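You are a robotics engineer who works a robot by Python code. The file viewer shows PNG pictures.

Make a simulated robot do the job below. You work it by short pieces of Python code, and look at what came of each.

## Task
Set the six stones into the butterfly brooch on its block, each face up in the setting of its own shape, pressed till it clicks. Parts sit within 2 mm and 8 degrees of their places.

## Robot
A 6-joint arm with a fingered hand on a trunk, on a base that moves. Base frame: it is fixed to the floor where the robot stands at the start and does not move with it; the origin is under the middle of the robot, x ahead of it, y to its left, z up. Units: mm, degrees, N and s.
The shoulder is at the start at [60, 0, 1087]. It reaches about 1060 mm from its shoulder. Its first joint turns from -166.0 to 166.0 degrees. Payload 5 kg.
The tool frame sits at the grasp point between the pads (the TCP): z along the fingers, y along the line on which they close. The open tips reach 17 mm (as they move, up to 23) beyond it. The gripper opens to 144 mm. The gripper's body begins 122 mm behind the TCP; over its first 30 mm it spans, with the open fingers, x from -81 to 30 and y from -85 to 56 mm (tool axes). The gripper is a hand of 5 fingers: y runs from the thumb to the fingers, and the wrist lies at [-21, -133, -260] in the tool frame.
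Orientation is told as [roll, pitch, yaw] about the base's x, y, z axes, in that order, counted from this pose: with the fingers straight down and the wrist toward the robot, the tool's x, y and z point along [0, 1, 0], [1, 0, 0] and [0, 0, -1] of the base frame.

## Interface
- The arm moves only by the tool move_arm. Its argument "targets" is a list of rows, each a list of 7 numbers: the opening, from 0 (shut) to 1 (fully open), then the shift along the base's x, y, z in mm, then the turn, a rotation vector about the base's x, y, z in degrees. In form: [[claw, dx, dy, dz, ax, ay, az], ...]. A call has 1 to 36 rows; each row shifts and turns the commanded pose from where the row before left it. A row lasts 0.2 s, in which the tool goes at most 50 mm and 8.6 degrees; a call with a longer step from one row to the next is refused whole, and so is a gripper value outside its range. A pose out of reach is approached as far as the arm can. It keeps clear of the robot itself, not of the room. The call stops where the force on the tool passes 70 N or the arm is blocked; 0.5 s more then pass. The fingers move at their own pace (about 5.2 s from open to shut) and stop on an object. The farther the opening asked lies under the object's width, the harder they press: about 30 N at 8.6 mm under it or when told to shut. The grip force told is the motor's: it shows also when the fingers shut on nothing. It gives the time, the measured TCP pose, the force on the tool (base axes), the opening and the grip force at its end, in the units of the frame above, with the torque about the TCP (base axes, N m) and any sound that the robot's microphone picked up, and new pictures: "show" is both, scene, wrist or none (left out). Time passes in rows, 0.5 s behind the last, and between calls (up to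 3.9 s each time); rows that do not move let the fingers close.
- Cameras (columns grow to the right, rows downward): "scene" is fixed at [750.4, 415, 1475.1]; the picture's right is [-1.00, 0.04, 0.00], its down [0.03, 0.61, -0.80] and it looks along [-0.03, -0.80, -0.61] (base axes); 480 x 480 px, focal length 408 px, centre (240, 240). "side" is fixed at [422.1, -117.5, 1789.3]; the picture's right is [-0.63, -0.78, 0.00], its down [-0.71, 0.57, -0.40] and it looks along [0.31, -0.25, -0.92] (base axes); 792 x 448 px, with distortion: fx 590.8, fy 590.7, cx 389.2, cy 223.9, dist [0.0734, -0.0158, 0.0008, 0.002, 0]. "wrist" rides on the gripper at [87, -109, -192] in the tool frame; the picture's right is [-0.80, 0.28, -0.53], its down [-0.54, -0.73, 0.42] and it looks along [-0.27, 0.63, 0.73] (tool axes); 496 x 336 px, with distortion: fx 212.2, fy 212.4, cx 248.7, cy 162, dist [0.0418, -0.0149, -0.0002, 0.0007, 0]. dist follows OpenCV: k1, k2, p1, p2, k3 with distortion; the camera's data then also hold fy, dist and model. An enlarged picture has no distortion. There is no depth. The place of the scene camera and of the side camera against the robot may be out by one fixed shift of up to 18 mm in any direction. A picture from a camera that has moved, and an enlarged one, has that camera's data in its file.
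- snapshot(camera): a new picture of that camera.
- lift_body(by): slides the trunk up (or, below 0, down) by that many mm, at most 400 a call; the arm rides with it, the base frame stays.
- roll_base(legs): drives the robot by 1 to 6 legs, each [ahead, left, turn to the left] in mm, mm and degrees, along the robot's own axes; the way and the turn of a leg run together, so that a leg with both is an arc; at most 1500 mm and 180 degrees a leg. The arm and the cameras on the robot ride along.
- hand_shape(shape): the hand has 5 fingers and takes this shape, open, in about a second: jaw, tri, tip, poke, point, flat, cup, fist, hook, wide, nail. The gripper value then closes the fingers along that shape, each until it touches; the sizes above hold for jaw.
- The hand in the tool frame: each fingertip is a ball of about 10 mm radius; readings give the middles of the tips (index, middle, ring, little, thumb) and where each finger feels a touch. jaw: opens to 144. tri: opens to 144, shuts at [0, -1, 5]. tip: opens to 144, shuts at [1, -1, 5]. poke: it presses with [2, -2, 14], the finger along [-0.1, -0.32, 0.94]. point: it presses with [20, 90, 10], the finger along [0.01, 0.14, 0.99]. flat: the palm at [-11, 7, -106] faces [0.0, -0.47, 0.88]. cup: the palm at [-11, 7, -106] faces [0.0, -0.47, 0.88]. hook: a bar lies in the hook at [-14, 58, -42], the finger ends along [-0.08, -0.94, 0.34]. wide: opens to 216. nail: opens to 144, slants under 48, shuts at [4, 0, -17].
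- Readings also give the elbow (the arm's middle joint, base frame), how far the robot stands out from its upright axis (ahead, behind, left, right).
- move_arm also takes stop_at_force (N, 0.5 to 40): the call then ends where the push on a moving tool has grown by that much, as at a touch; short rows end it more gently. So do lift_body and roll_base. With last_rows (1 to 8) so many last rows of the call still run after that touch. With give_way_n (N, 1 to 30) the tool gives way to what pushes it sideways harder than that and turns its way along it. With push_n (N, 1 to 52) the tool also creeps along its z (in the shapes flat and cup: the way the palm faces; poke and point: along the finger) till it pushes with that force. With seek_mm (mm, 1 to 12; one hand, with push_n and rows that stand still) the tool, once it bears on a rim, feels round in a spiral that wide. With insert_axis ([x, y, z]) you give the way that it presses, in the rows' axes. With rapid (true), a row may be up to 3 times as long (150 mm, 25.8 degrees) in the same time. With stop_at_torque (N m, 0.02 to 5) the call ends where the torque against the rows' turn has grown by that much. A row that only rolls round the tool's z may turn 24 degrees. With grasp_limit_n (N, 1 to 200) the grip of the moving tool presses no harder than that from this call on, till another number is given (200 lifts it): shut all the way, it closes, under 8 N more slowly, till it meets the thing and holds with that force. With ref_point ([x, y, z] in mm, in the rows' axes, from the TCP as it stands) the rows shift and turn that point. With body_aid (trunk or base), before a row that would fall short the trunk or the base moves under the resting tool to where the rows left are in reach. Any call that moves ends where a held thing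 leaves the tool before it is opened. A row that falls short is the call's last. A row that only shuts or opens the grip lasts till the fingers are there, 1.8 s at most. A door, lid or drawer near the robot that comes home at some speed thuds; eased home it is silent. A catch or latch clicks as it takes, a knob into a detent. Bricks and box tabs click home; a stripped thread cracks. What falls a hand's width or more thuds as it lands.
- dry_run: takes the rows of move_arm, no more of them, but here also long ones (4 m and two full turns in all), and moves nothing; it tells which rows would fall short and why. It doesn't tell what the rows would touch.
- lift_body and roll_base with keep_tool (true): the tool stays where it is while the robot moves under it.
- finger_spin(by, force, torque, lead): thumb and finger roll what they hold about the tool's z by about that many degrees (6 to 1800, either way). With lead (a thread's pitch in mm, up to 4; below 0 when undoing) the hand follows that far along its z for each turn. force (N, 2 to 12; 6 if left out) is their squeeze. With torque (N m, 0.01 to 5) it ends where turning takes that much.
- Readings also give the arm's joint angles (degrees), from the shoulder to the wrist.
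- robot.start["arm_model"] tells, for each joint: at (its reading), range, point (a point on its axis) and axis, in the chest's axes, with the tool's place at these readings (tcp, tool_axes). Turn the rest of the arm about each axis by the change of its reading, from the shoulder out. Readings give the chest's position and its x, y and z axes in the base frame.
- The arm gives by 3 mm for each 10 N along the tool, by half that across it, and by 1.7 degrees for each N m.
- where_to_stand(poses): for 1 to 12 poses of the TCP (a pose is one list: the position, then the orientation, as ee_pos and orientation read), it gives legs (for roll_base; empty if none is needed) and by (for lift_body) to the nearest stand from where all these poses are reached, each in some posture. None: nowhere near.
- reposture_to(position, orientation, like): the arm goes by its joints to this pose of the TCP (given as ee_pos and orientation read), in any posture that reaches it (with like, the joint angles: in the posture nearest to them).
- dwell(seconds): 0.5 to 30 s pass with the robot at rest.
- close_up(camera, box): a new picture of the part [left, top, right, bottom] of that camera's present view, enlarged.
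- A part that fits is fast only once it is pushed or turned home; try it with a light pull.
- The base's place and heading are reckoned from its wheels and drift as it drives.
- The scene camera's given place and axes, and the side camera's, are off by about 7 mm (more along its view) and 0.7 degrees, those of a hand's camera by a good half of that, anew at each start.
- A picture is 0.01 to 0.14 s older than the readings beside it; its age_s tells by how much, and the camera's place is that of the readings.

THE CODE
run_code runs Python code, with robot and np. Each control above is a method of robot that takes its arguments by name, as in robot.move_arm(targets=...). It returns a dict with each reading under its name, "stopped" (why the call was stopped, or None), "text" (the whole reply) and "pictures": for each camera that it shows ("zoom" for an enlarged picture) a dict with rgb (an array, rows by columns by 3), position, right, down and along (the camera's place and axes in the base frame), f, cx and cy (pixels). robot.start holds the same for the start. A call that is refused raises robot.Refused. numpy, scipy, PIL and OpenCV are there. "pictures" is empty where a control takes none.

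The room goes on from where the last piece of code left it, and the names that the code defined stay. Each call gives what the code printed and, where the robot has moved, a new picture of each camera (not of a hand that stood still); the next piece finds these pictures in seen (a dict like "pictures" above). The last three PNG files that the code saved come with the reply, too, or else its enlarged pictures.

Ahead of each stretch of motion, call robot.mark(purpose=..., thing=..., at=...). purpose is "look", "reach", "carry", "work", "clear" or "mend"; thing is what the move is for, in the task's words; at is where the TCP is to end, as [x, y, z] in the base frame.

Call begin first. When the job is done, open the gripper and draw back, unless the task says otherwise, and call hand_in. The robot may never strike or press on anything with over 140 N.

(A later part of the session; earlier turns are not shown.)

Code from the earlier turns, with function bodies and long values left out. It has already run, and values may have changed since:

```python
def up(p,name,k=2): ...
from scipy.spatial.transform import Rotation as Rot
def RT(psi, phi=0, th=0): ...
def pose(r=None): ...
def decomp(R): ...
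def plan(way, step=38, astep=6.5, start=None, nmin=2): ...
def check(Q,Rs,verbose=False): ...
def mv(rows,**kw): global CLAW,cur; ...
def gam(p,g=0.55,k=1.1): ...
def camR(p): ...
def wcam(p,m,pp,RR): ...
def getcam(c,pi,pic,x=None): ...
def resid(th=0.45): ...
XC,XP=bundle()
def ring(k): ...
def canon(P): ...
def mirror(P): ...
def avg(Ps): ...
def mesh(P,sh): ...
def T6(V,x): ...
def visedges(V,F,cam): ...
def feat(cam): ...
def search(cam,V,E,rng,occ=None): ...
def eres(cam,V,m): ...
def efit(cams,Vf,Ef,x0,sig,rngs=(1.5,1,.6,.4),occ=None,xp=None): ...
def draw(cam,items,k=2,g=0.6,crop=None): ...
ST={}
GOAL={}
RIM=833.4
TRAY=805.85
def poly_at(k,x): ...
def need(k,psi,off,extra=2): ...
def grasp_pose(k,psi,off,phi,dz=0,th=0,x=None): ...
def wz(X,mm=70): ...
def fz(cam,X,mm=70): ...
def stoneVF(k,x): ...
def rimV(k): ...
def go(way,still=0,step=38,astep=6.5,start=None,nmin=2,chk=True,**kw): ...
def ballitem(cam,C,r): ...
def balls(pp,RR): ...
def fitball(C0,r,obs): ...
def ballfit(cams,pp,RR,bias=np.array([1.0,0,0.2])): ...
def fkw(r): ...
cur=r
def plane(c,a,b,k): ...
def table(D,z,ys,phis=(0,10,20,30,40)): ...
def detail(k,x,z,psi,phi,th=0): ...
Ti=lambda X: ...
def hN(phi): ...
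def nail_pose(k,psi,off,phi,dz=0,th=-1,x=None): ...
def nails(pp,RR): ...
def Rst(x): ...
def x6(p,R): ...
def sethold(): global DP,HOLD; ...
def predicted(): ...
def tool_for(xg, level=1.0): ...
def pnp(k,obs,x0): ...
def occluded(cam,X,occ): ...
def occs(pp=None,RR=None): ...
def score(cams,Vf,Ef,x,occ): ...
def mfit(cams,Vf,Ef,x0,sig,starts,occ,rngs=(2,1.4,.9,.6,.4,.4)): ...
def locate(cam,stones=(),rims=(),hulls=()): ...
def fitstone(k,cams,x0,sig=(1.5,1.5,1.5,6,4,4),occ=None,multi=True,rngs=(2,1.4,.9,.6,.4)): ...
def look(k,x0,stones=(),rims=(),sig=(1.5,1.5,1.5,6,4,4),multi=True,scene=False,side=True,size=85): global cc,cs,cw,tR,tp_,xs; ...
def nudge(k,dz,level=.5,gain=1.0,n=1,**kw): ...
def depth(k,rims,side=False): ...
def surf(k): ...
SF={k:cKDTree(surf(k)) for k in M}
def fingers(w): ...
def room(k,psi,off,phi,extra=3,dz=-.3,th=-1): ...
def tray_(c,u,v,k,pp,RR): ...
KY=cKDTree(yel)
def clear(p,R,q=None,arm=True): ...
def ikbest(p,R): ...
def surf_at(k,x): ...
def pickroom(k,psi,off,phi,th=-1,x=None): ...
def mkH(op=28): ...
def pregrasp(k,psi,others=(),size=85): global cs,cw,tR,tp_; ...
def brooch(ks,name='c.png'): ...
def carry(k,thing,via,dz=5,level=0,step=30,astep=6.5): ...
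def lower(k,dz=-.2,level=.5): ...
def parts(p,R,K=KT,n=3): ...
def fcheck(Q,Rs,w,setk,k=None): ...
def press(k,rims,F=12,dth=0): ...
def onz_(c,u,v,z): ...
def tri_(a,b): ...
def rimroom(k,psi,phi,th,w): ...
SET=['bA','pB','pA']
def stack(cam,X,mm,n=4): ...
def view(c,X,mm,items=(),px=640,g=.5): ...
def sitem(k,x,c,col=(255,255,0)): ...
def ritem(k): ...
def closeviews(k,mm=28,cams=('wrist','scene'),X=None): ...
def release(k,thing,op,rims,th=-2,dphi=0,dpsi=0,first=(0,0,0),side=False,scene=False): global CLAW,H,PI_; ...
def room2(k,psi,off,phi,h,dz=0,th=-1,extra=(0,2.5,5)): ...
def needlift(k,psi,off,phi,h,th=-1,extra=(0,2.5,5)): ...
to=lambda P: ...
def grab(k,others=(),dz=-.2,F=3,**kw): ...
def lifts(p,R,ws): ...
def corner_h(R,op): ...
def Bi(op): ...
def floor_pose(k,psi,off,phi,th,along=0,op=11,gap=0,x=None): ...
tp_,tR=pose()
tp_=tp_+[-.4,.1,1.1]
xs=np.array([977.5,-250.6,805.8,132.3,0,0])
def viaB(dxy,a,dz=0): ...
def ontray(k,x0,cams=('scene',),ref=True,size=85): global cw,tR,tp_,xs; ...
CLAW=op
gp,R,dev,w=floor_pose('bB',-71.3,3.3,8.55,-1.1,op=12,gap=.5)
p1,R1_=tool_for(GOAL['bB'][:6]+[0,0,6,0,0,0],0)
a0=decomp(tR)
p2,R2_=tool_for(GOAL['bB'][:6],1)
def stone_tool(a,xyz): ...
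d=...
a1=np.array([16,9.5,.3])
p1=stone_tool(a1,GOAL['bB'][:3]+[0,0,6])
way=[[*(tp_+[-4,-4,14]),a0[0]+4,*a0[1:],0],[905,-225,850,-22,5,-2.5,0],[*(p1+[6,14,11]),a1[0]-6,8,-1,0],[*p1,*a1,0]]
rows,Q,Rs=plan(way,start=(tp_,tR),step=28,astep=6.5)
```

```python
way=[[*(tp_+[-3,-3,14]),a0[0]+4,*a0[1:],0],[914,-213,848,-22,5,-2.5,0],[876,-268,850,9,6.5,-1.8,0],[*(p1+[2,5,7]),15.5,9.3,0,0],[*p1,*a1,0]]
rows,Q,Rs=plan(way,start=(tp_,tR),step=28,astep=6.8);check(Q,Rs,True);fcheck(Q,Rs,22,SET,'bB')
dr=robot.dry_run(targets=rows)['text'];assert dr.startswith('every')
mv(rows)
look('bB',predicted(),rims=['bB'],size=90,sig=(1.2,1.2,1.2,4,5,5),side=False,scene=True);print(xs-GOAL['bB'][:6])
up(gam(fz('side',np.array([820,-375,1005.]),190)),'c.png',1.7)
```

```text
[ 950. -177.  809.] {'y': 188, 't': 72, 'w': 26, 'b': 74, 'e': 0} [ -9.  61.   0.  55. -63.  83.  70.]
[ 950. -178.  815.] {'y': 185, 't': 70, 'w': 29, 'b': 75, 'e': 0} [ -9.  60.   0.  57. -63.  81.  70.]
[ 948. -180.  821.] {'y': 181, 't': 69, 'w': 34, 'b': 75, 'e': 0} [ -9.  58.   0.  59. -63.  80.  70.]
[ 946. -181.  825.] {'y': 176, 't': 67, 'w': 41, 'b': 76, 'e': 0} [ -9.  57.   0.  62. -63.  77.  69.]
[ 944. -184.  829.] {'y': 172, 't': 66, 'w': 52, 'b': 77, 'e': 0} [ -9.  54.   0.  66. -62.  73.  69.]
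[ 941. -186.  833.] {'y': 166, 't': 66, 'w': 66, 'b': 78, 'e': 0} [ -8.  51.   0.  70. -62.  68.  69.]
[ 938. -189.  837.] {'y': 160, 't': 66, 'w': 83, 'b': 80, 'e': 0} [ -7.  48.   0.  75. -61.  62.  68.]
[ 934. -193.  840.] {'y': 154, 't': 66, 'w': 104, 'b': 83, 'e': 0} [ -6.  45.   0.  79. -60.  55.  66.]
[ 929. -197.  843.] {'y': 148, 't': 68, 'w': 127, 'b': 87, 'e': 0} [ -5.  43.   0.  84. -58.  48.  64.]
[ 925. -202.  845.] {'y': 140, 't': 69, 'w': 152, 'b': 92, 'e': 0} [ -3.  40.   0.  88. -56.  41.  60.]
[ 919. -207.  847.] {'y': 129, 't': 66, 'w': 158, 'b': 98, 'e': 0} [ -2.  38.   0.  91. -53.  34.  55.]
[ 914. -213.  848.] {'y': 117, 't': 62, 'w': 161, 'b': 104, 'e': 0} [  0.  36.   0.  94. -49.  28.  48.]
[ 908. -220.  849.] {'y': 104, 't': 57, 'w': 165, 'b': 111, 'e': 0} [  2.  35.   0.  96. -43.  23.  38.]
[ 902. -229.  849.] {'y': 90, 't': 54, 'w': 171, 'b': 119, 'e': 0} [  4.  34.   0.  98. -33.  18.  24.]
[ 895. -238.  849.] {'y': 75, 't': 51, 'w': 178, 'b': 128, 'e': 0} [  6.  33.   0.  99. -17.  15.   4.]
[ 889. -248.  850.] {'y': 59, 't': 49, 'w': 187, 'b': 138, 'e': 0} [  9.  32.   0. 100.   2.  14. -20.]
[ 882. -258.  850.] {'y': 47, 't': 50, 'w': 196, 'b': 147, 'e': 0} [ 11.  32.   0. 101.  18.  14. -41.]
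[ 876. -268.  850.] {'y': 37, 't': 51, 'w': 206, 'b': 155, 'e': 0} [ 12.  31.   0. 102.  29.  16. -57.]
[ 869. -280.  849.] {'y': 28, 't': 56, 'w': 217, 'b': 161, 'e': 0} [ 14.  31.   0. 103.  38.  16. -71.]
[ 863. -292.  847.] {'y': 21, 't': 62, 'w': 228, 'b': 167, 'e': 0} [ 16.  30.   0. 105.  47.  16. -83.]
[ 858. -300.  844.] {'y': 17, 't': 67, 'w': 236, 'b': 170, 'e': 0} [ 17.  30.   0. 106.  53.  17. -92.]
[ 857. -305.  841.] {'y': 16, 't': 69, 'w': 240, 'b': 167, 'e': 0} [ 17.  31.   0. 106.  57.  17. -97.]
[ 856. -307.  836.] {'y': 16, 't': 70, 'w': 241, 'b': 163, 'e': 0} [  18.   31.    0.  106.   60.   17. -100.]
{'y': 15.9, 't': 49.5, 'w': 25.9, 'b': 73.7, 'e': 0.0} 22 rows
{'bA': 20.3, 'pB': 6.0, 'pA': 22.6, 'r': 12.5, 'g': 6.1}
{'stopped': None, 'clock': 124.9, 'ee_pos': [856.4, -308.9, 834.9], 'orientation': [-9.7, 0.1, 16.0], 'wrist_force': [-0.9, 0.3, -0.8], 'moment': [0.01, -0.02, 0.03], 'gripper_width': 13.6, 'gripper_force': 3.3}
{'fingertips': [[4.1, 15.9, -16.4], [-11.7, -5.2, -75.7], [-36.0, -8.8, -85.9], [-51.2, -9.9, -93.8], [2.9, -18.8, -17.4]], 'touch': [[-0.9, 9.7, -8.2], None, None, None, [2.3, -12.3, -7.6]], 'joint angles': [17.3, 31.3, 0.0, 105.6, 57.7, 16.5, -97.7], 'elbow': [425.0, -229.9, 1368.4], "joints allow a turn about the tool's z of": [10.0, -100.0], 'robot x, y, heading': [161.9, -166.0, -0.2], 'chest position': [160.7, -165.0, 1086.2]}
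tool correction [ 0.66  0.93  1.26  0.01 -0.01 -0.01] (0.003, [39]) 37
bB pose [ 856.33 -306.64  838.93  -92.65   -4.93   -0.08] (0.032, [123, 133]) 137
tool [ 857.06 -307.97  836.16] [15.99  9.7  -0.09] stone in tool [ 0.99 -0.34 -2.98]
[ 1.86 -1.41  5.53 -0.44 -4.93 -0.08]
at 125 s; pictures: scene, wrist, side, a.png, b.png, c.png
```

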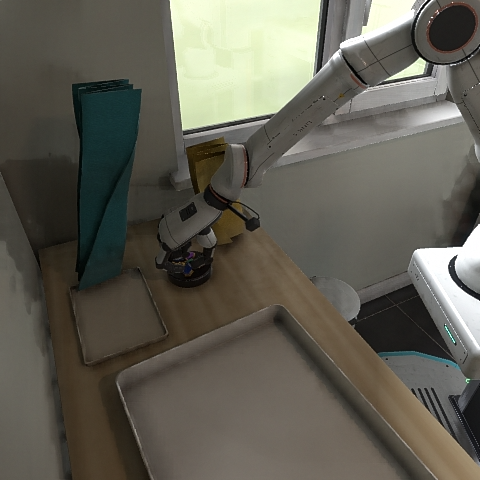

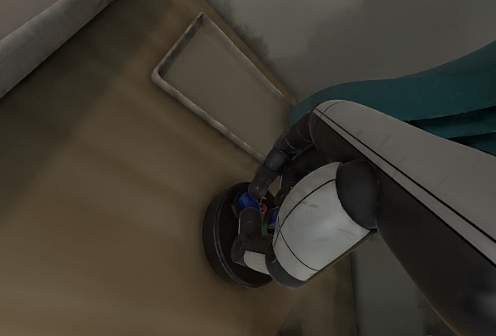

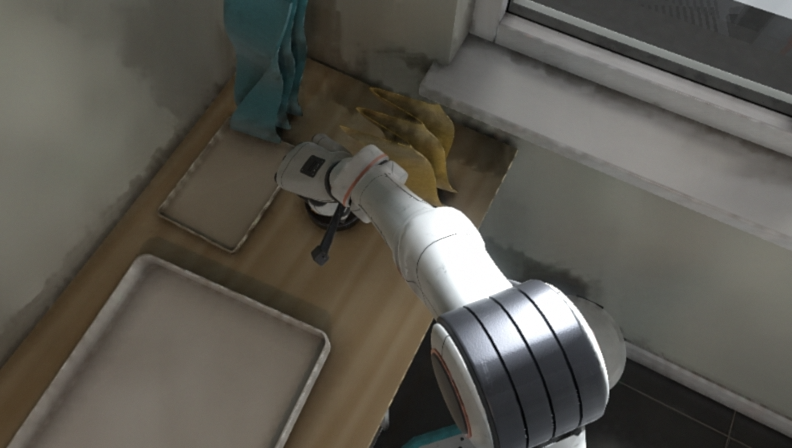

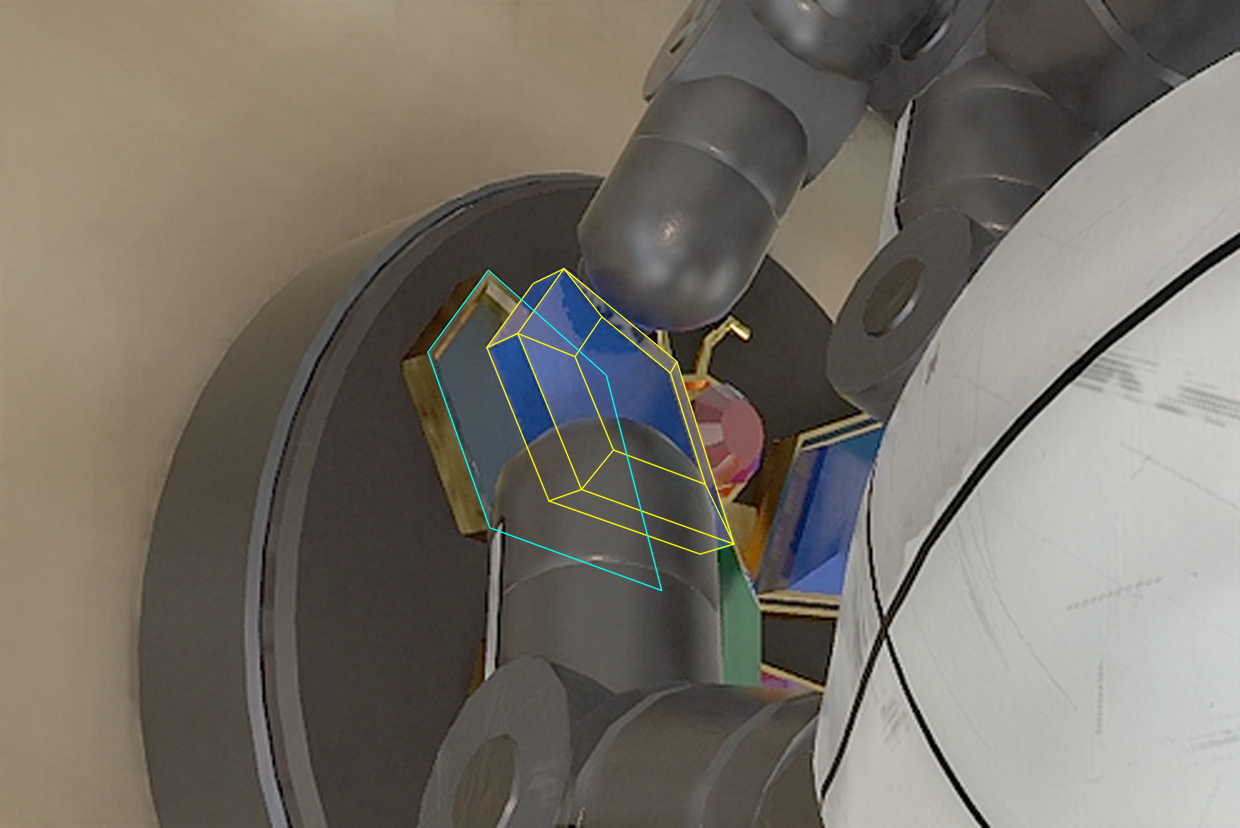

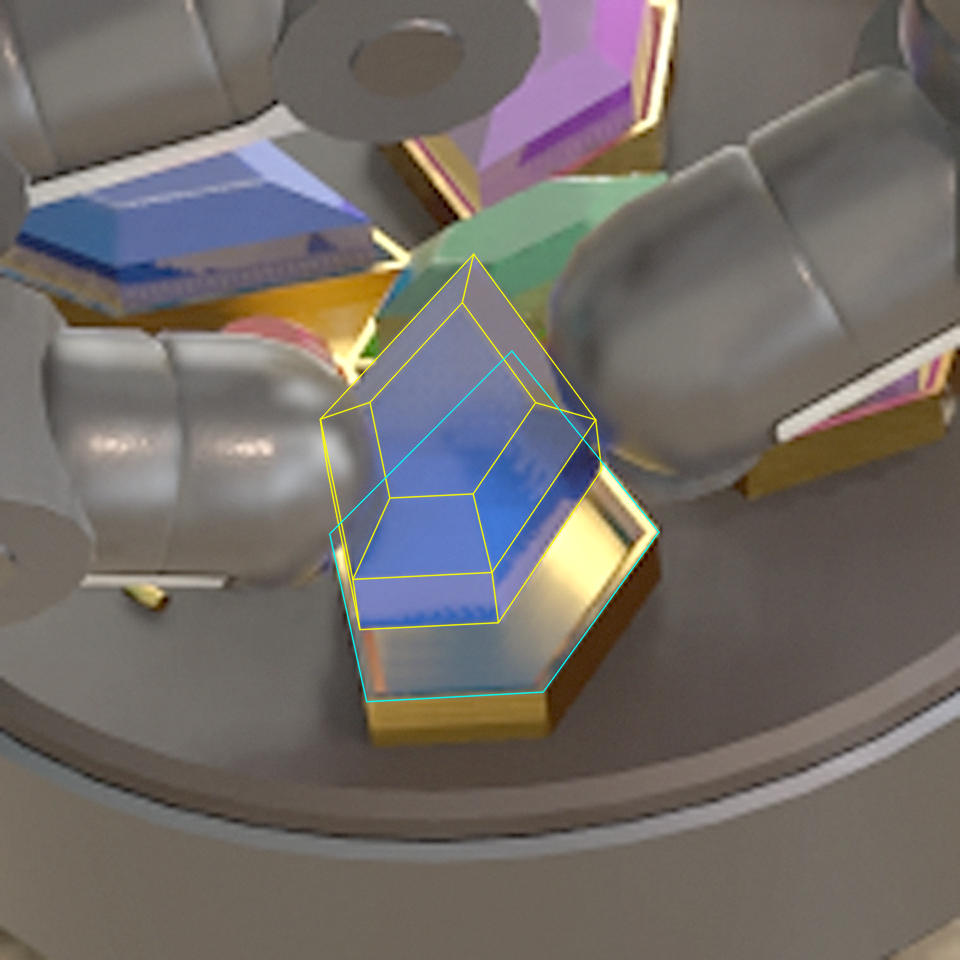

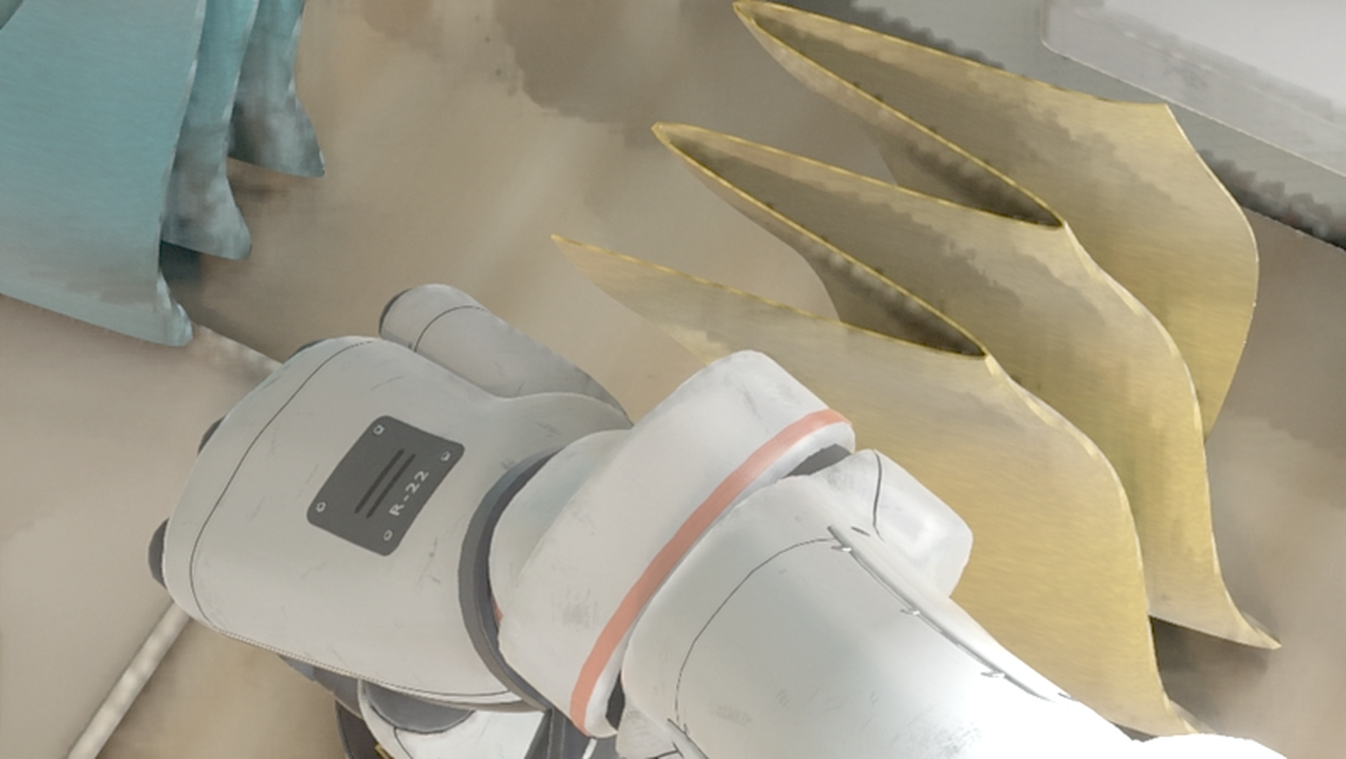

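```python
p1,R1_=tool_for(GOAL['bB'][:6]+[0,0,.2,0,0,0],.35);print(decomp(R1_),clear(p1,R1_,np.array(cur['joint angles'])))
lower('bB',dz=.2,level=.35)
look('bB',GOAL['bB'][:6]+[0,0,.2,0,-3,0],rims=['bB'],size=80,sig=(1,1,1,3,3,3),side=False,scene=True);print(xs-GOAL['bB'][:6])
closeviews('bB',52,X=GOAL['bB'][:3]+[0,0,3])
```

```text
[16.42  8.02  0.33] ({'y': np.float64(14.01816637524642), 't': np.float64(70.16984161094061), 'w': np.float64(241.91624759831302), 'b': np.float64(162.74439705308325), 'e': np.float64(2.52309836375906e-13)}, array([  18.27,   31.99,    0.  ,  105.39,   60.02,   18.84, -101.22]))
lower [-1.85  1.5  -5.37] [1.72 0.06 0.44]
{'stopped': None, 'clock': 125.7, 'ee_pos': [854.7, -307.2, 828.2], 'orientation': [-8.0, -0.4, 16.1], 'wrist_force': [-0.5, 0.1, 1.0], 'moment': [0.01, 0.01, 0.04], 'gripper_width': 13.6, 'gripper_force': 3.0}
{'fingertips': [[4.1, 15.9, -16.4], [-11.7, -5.2, -75.7], [-36.0, -8.8, -85.9], [-51.2, -9.9, -93.8], [2.9, -18.8, -17.4]], 'touch': [[1.1, 9.1, -8.1], None, None, None, [2.3, -11.5, -7.8]], 'joint angles': [18.2, 32.1, 0.0, 105.5, 61.0, 18.6, -101.8], 'elbow': [428.9, -235.5, 1366.6], "joints allow a turn about the tool's z of": [10.0, -100.0], 'robot x, y, heading': [161.9, -166.0, -0.2], 'chest position': [160.6, -164.9, 1086.2]}
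tool correction [ 0.21  0.09  1.16  0.    0.   -0.  ] (0.009, [27]) 26
bB pose [ 854.14 -305.74  832.28  -93.01   -2.56    1.25] (0.055, [121, 131]) 112
tool [ 854.91 -307.11  829.36] [16.1  8.   0.4] stone in tool [ 1.11 -0.33 -3.1 ]
[-0.33 -0.51 -1.12 -0.8  -2.56  1.25]
at 126 s; pictures: scene, wrist, side, a.png, b.png
```

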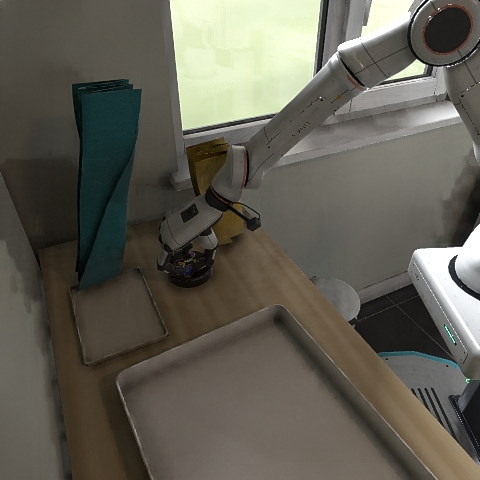

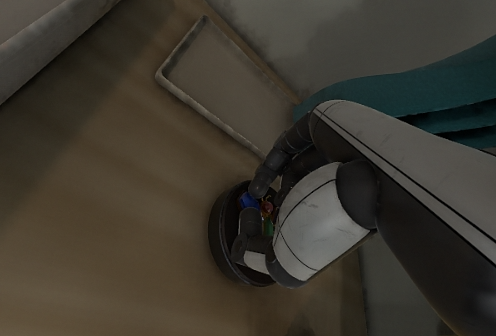

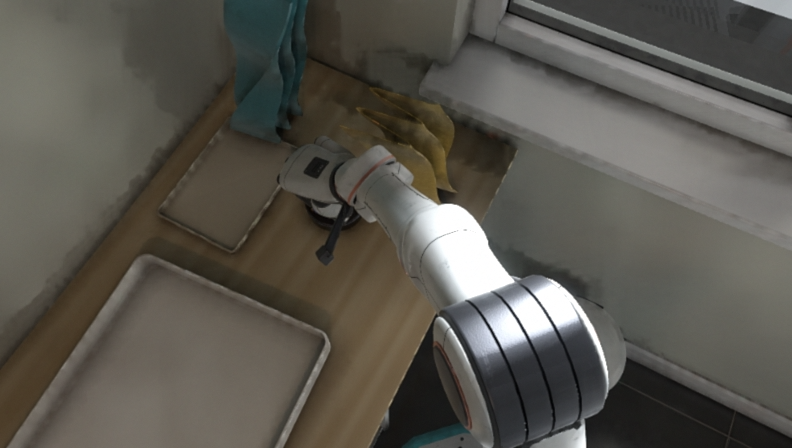

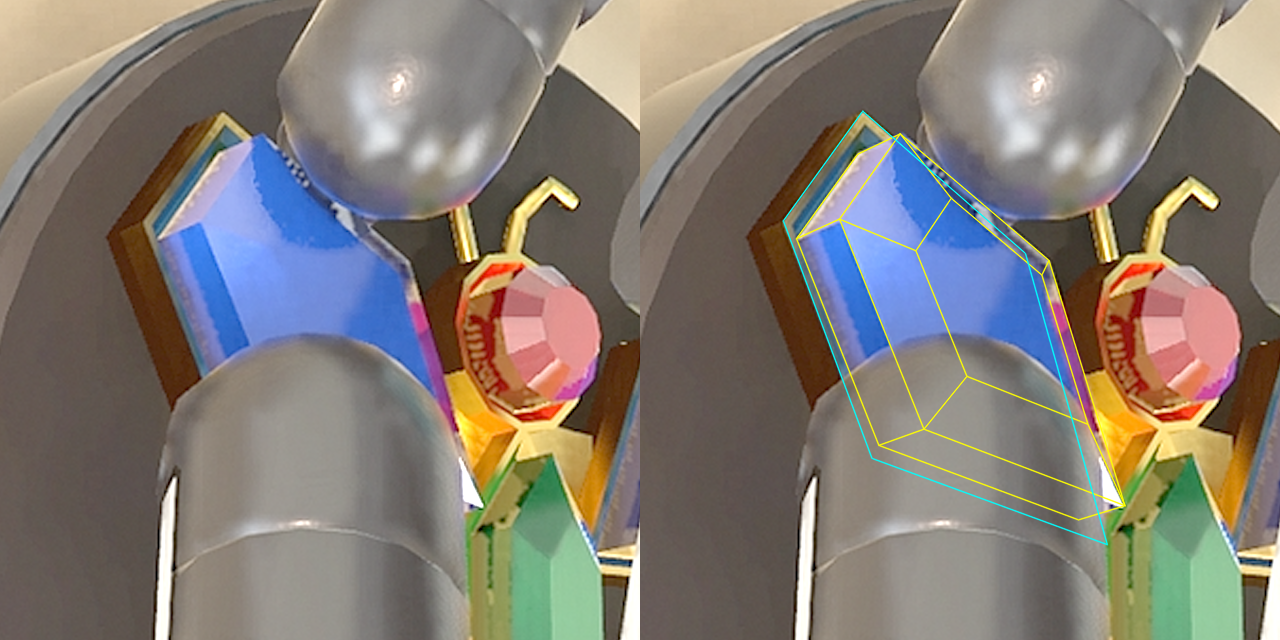

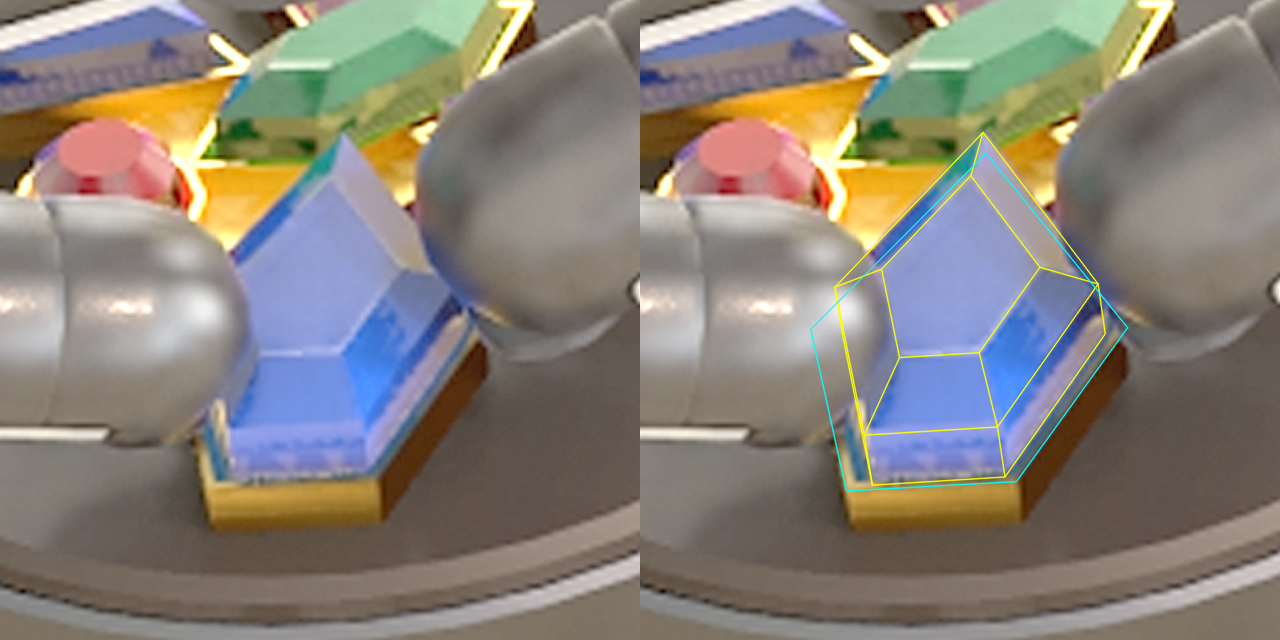

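```python
op=.14;H=mkH(op*144);PI_=np.array([9.0,13.3+(op-.12)*72,-4.8])
for a in([16,13,-3],[16,15,-3.5],[16,16,-5],[12,13,-4],[12,15,-5],[20,16,-4]):
    R=RT(*a);p=np.array([*GOAL['bB'][:2],RIM+7])-R@PI_;d,q=clear(p,R,np.array(cur['joint angles']))
    S=fingers(op*144+9);X=S[:,:3]@R.T+p-[0,0,1.5]
    print(a,round(d['y'],1),q.round(0),{j:round(float((SF[j].query(X)[0]-S[:,3]).min()),1) for j in SET})
```

```text
[16, 13, -3] 15.6 [ 17.  30.   0. 107.  44.  14. -85.] {'bA': 26.5, 'pB': 4.2, 'pA': 32.2, 'r': 8.4, 'g': 15.1}
[16, 15, -3.5] 20.1 [ 16.  29.   0. 108.  40.  12. -80.] {'bA': 26.8, 'pB': 4.9, 'pA': 32.4, 'r': 8.7, 'g': 15.4}
[16, 16, -5] 22.2 [ 15.  29.   0. 107.  27.  12. -68.] {'bA': 26.9, 'pB': 5.9, 'pA': 32.5, 'r': 8.7, 'g': 15.5}
[12, 13, -4] 18.3 [ 16.  29.   0. 107.  28.  12. -65.] {'bA': 26.1, 'pB': 5.9, 'pA': 31.7, 'r': 8.2, 'g': 14.7}
[12, 15, -5] 22.7 [ 15.  29.   0. 107.  16.  11. -52.] {'bA': 26.4, 'pB': 6.7, 'pA': 31.9, 'r': 8.4, 'g': 15.0}
[20, 16, -4] 19.2 [ 16.  29.   0. 107.  43.  14. -89.] {'bA': 27.3, 'pB': 4.6, 'pA': 32.9, 'r': 9.1, 'g': 16.0}
at 126 s; pictures: none, as the robot has not moved
```

```python
release('bB','second blue stone',op,['bB'],th=-3,dphi=6,dpsi=0,first=(0,0,.3),scene=True)
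closeviews('bB',52,X=GOAL['bB'][:3]+[0,0,3])
```

```text
{'y': 12.3, 't': 69.7, 'w': 240.1, 'b': 161.6, 'e': 0.0} 3 rows
{'stopped': None, 'clock': 127.7, 'ee_pos': [844.5, -318.9, 842.4], 'orientation': [-14.0, 2.6, 16.5], 'wrist_force': [-0.1, -0.1, -0.5], 'moment': [-0.02, -0.01, 0.03], 'gripper_width': 20.2, 'gripper_force': 0.1}
{'fingertips': [[3.5, 19.6, -15.7], [-12.2, -5.8, -68.2], [-34.5, -10.6, -78.0], [-51.3, -11.6, -87.8], [3.0, -22.1, -17.0]], 'joint angles': [16.5, 29.0, 0.0, 107.6, 46.0, 13.0, -87.3], 'elbow': [416.3, -224.2, 1379.0], "joints allow a turn about the tool's z of": [0.0, -100.0], 'robot x, y, heading': [161.9, -166.0, -0.2], 'chest position': [160.5, -164.8, 1086.2]}
tool correction [-0.43 -1.02  1.2   0.01 -0.   -0.02] (0.006, [40]) 32
bB pose [ 854.57 -305.32  833.    -93.78    0.19   -1.02] (0.046, [178, 154]) 112
tool [ 844.07 -319.92  843.6 ] [16.48 13.99 -2.59] stone in tool [13.1  14.68  6.99]
rel [ 0.1  -0.09 -0.4  -1.57  0.19 -1.02] nail [ 1.02 -0.99 12.02]
at 128 s; pictures: scene, wrist, side, a.png, b.png
```

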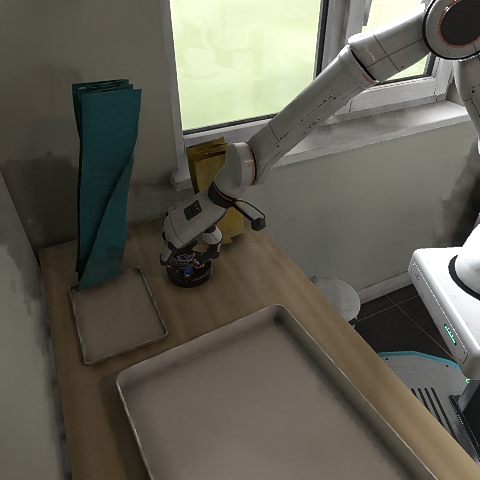

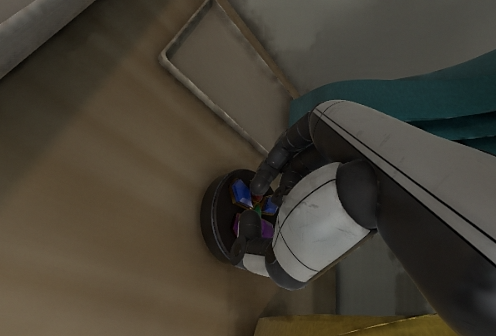

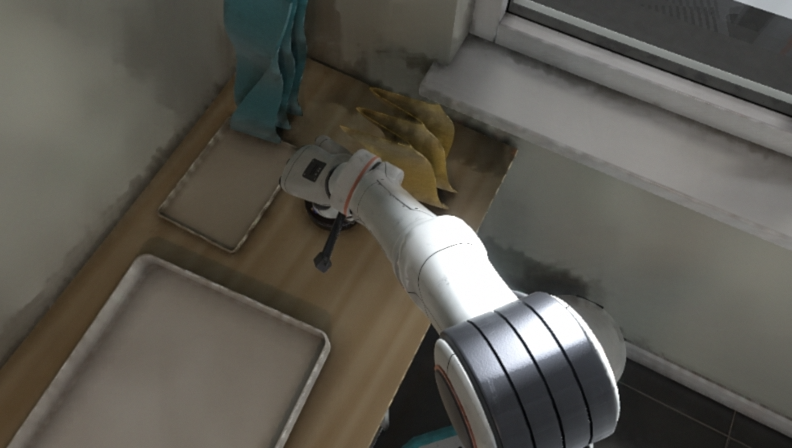

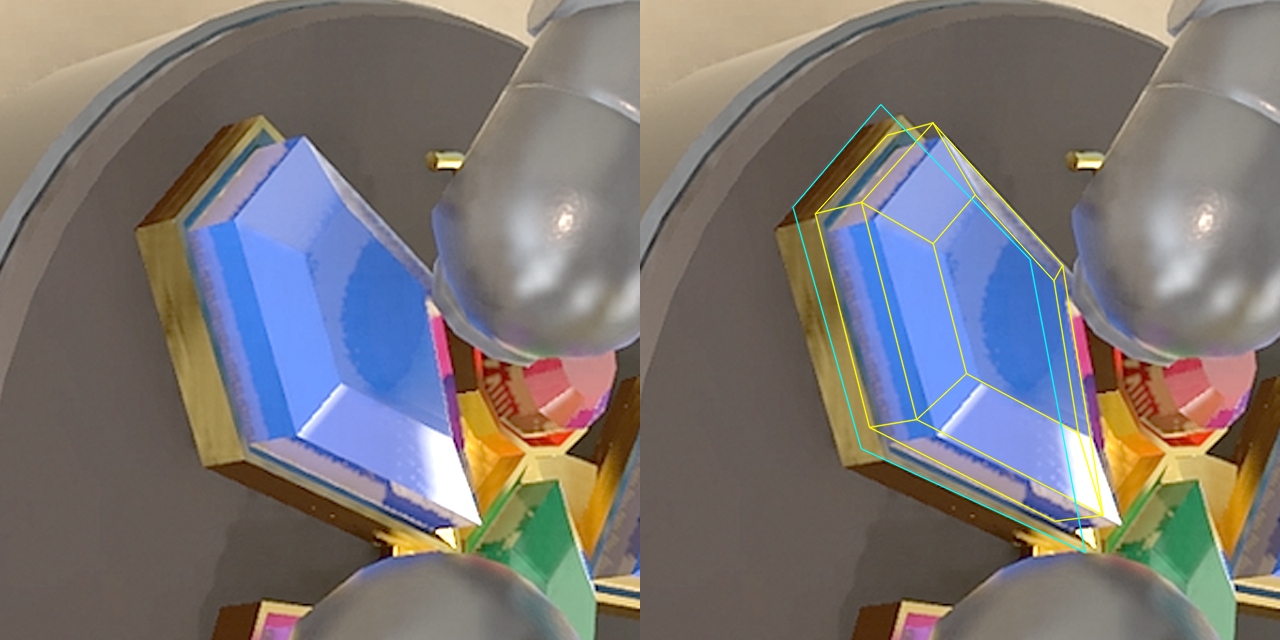

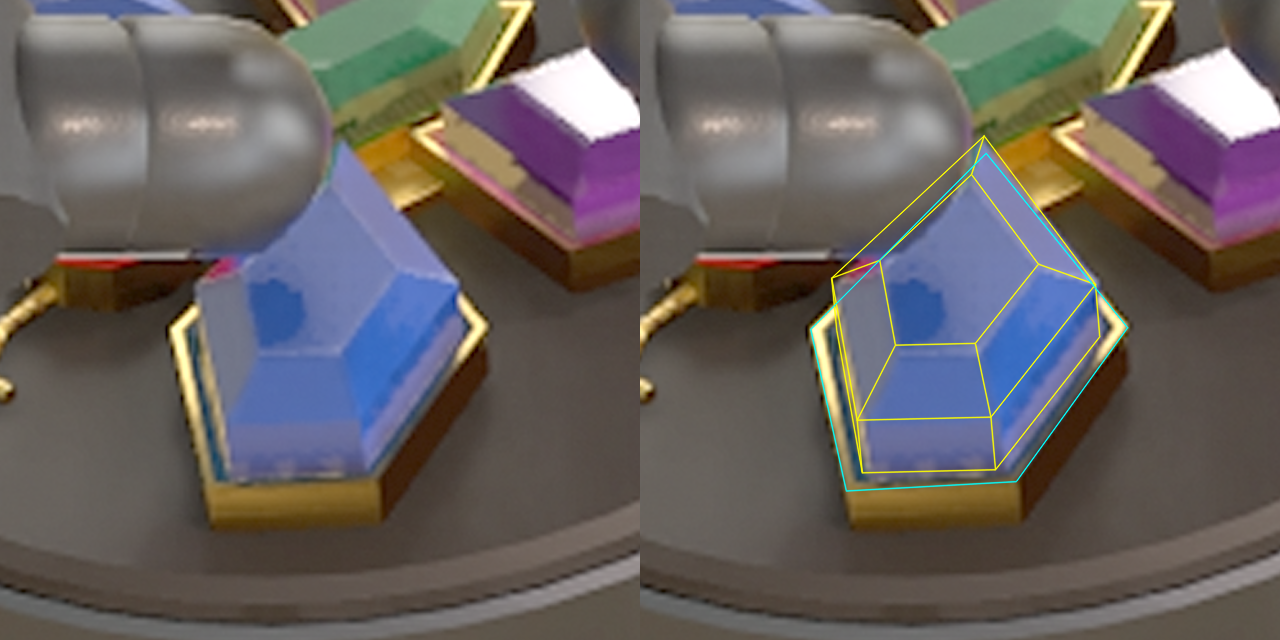

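```python
ST['bB']=GOAL['bB'][:6]+[0,0,-1.1,0,0,0]
cw=wz(GOAL['bB'][:3]+[0,0,4],75);pp,RR=pose();print(pp,cw.get('position'))
V0,F=stoneVF('bB',ST['bB']);E=visedges(V0,F,cw)
Vf=lambda x,i:(V0-pp-x[:3])@Rot.from_rotvec(np.radians(x[3:])).as_matrix()+pp
st=[np.r_[a*cw['right']+b*cw['down'],0,0,0] for a in(-2,-1,0,1,2) for b in(-2,-1,0,1,2)]
x,info,s_=mfit([cw],Vf,lambda V,c:E,np.array([0,0,1.,0,0,0]),[.7,.7,.7,.1,.1,.1],st,occs(),rngs=(1.4,.9,.6,.4));print(x,info,s_)
tp_=pp+x[:3];tR=Rot.from_rotvec(np.radians(x[3:])).as_matrix()@RR
cc=stack('scene',GOAL['bB'][:3],80);cw=wcam(cw,XC[12:18],tp_,tR)
xs,its=fitstone('bB',[cc],ST['bB'],sig=(.1,.1,1,2,2,2),occ=occs(tp_,tR));print(xs-GOAL['bB'][:6],'nail',tp_+tR@PI_-GOAL['bB'][:3])
closeviews('bB',52,X=GOAL['bB'][:3]+[0,0,3])
```

```text
[ 844.5 -318.9  842.4] [ 711.48 -220.57 1008.21]
[-0.09  0.24 -0.39 -0.05  0.03  0.05] (0.038, [224]) 123.99857883609411
bB pose [ 854.44 -305.23  832.51  -93.45   -2.89   -1.27] (0.031, [156]) 69
[-0.03  0.   -0.89 -1.24 -2.89 -1.27] nail [ 1.34  0.29 10.4 ]
at 128 s; pictures: a.png, b.png
```

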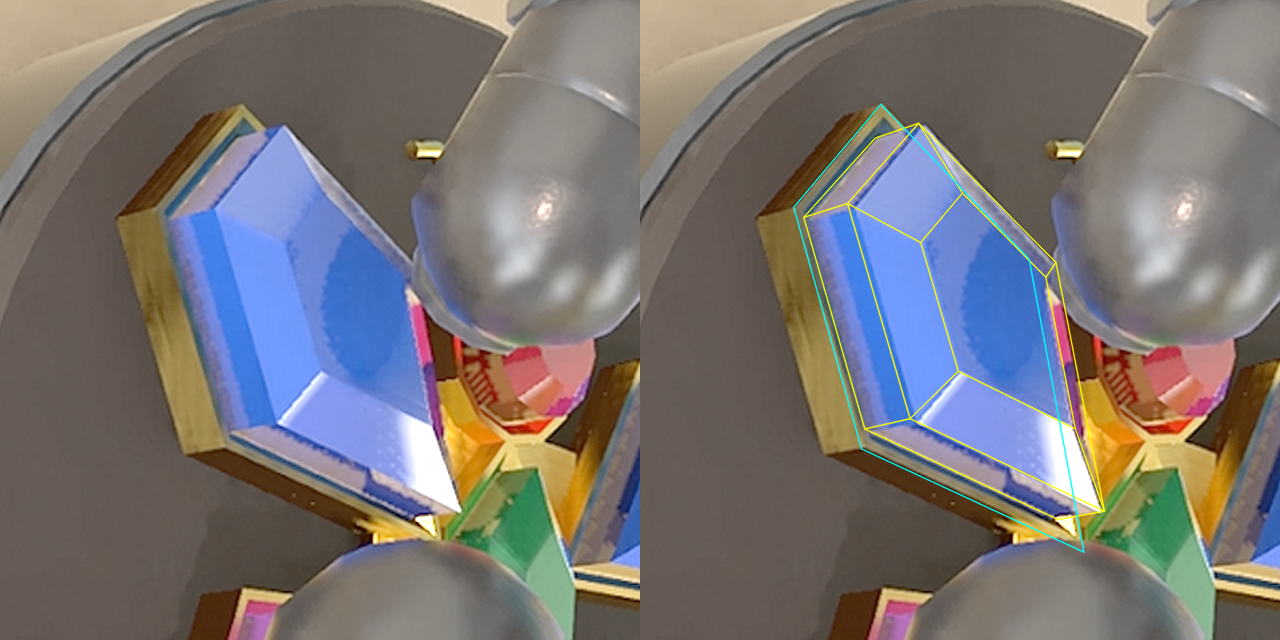

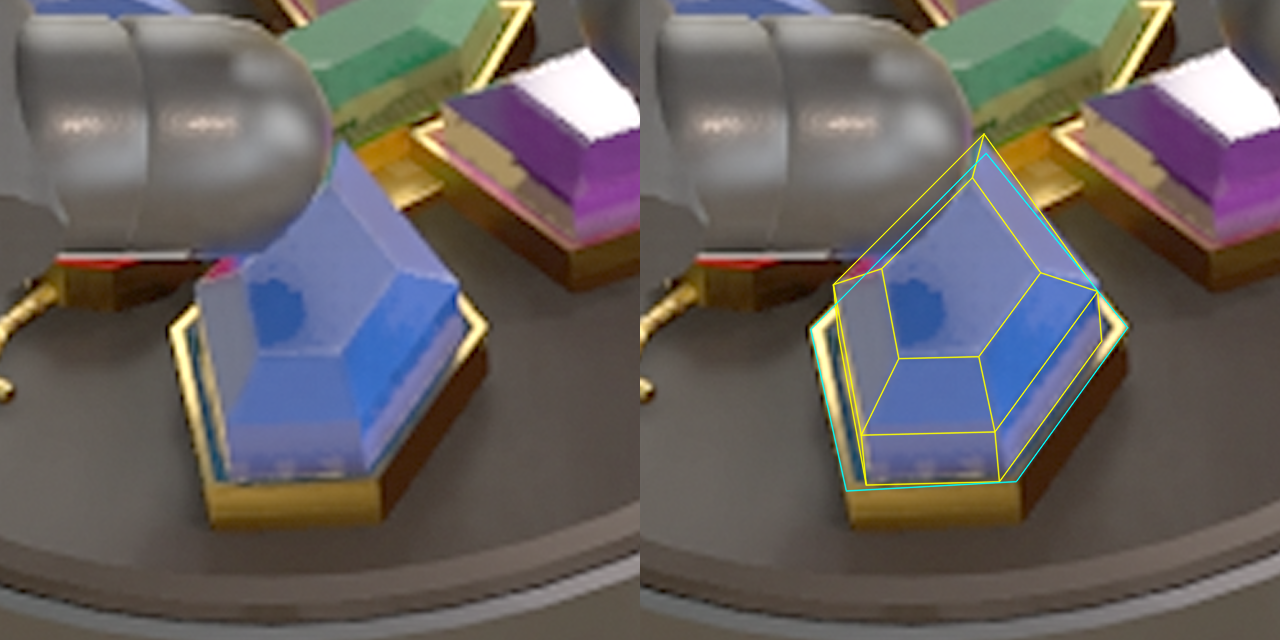

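```python
press('bB',['bB'],F=12)
closeviews('bB',52,X=GOAL['bB'][:3]+[0,0,3])
```

```text
{'stopped': None, 'clock': 130.1, 'ee_pos': [844.8, -320.2, 835.2], 'orientation': [-14.0, 2.3, 16.5], 'wrist_force': [1.0, -0.1, 11.1], 'moment': [0.16, -0.12, 0.04], 'gripper_width': 20.7, 'gripper_force': 0.0}
{'fingertips': [[4.4, 18.9, -17.2], [-12.2, -5.8, -68.2], [-34.5, -10.6, -78.0], [-51.3, -11.6, -87.8], [3.0, -22.1, -17.0]], 'touch': [[9.1, 12.8, -7.0], None, None, None, None], 'joint angles': [16.7, 29.8, 0.0, 107.8, 52.2, 12.3, -93.2], 'elbow': [424.0, -224.0, 1372.5], "joints allow a turn about the tool's z of": [130.0, -100.0], 'robot x, y, heading': [161.9, -166.0, -0.2], 'chest position': [160.8, -164.7, 1087.6], 'heard': 'snap'}
HEARD snap
tool correction [ 0.26 -2.18  2.26  0.03 -0.   -0.03] (0.009, [44]) 39
bB pose [ 854.48 -305.22  833.66  -94.04    1.93  -18.63] (0.057, [163]) 55
tool [ 845.06 -322.38  837.46] [16.47 13.98 -2.29] stone in tool [14.15 14.03 -0.19]
rel [  0.     0.01   0.26  -1.83   1.93 -18.63]
at 130 s; pictures: scene, wrist, side, a.png, b.png
```

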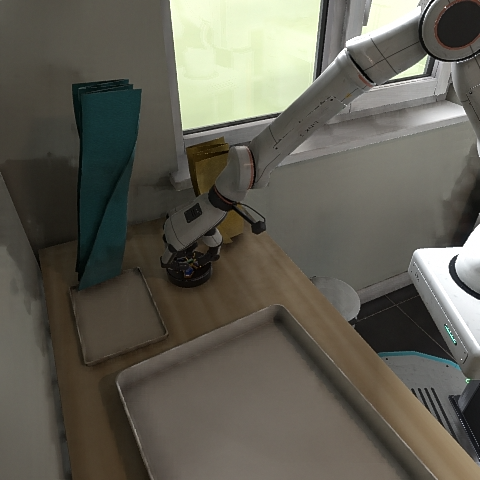

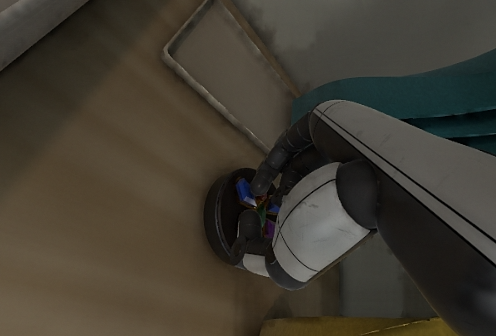

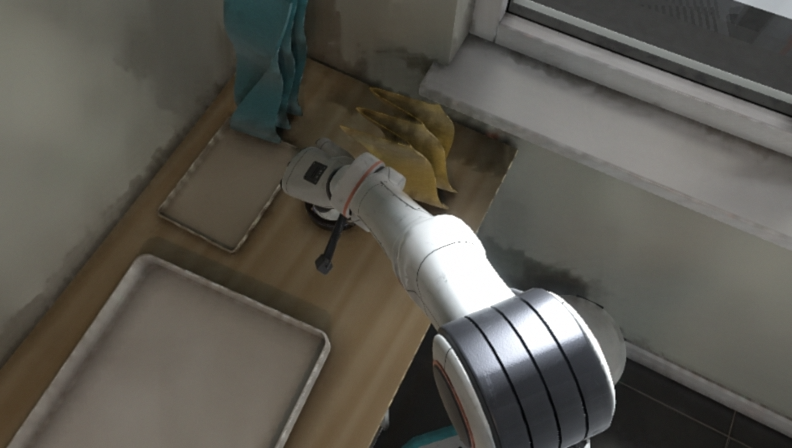

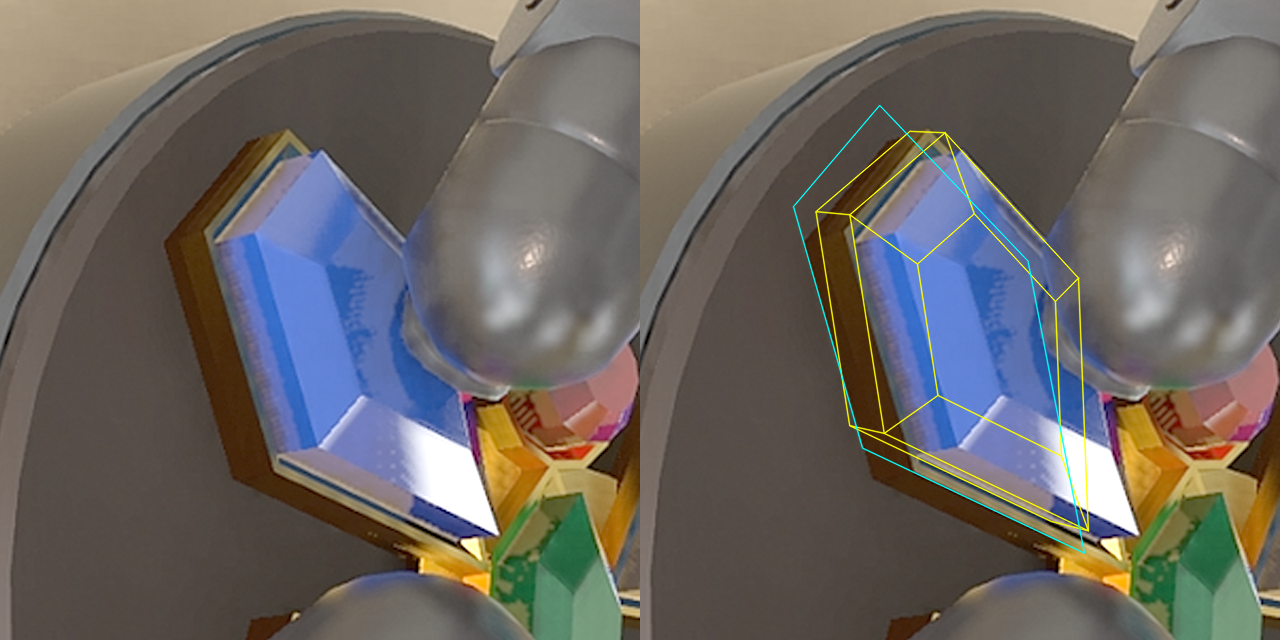

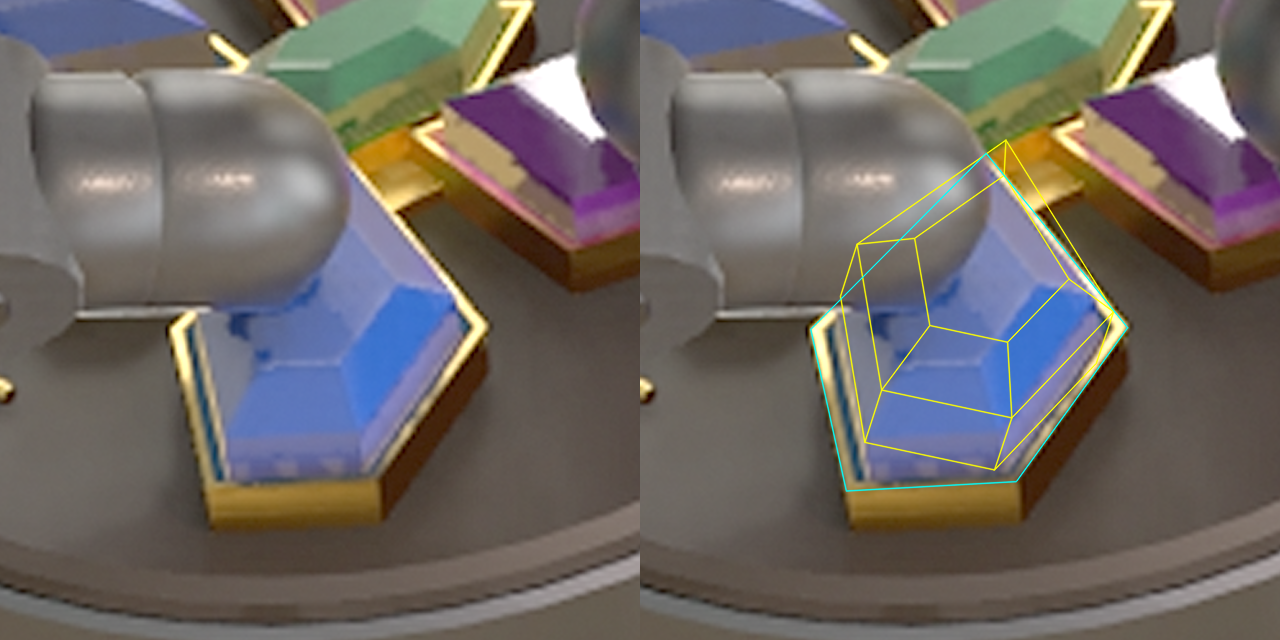

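```python
SET.append('bB');LEFT=[]
tp_,tR=pose();tp_=tp_+[0,0,-2.5];a0=decomp(tR);H=mkH(20)
pe=np.array([730,-180,950.])
way=[[*(tp_+[0,5,16]),*a0,CLAW],[815,-255,895,15,11,-3,.3],[*pe,10,4,-4,1]]
rows,Q,Rs=plan(way,start=(tp_,tR),step=24,astep=6);check(Q,Rs,True);fcheck(Q[1:],Rs[1:],29,SET)
for i,r_ in enumerate(rows): r_[0]=CLAW if Q[i,2]<858 else 1.0
print([r_[0] for r_ in rows]);print(robot.dry_run(targets=rows)['text'])
```

```text
[ 845. -320.  833.] {'y': 19, 't': 78, 'w': 252, 'b': 153, 'e': 0} [ 17.  30.   0. 108.  52.  12. -93.]
[ 845. -319.  839.] {'y': 17, 't': 77, 'w': 251, 'b': 159, 'e': 0} [ 17.  29.   0. 108.  49.  13. -90.]
[ 845. -316.  847.] {'y': 16, 't': 77, 'w': 250, 'b': 166, 'e': 0} [ 16.  28.   0. 108.  45.  13. -86.]
[ 843. -309.  857.] {'y': 18, 't': 76, 'w': 248, 'b': 173, 'e': 0} [ 16.  27.   0. 108.  40.  14. -81.]
[ 838. -296.  868.] {'y': 25, 't': 80, 'w': 248, 'b': 166, 'e': 0} [ 15.  25.   0. 109.  35.  14. -75.]
[ 829. -279.  880.] {'y': 36, 't': 88, 'w': 249, 'b': 154, 'e': 0} [ 13.  22.   0. 111.  30.  15. -68.]
[ 819. -261.  891.] {'y': 50, 't': 100, 'w': 251, 'b': 139, 'e': 0} [ 12.  20.   0. 113.  25.  16. -61.]
[ 808. -245.  902.] {'y': 60, 't': 113, 'w': 254, 'b': 129, 'e': 0} [ 10.  17.   0. 115.  21.  17. -55.]
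[ 795. -231.  913.] {'y': 71, 't': 127, 'w': 260, 'b': 120, 'e': 0} [  9.  14.   0. 117.  17.  18. -50.]
[ 780. -217.  923.] {'y': 81, 't': 140, 'w': 268, 'b': 113, 'e': 0} [  8.  11.   0. 119.  15.  20. -46.]
[ 766. -205.  932.] {'y': 91, 't': 154, 'w': 276, 'b': 109, 'e': 0} [  7.   8.   0. 121.  13.  21. -43.]
[ 751. -194.  940.] {'y': 99, 't': 167, 'w': 285, 'b': 108, 'e': 0} [  7.   6.   0. 123.  11.  22. -40.]
[ 739. -186.  946.] {'y': 107, 't': 179, 'w': 293, 'b': 108, 'e': 0} [  6.   3.   0. 125.  10.  23. -38.]
[ 730. -180.  950.] {'y': 113, 't': 187, 'w': 299, 'b': 110, 'e': 0} [  6.   2.   0. 126.  10.  23. -36.]
{'y': 16.4, 't': 76.4, 'w': 247.9, 'b': 107.7, 'e': 0.0} 13 rows
{'bA': 26.9, 'pB': 5.7, 'pA': 32.9, 'r': 9.3, 'g': 16.2, 'bB': 1.9}
[0.14, 0.14, 0.14, 0.14, 1.0, 1.0, 1.0, 1.0, 1.0, 1.0, 1.0, 1.0, 1.0]
every row is in reach
fingertips at the last pose, as now bent (base frame): [[746.0, -169.0, 960.0], [727.0, -185.0, 1014.0], [728.0, -207.0, 1026.0], [731.0, -222.0, 1037.0], [706.0, -177.0, 965.0]]
at 130 s; pictures: scene, wrist, side
```

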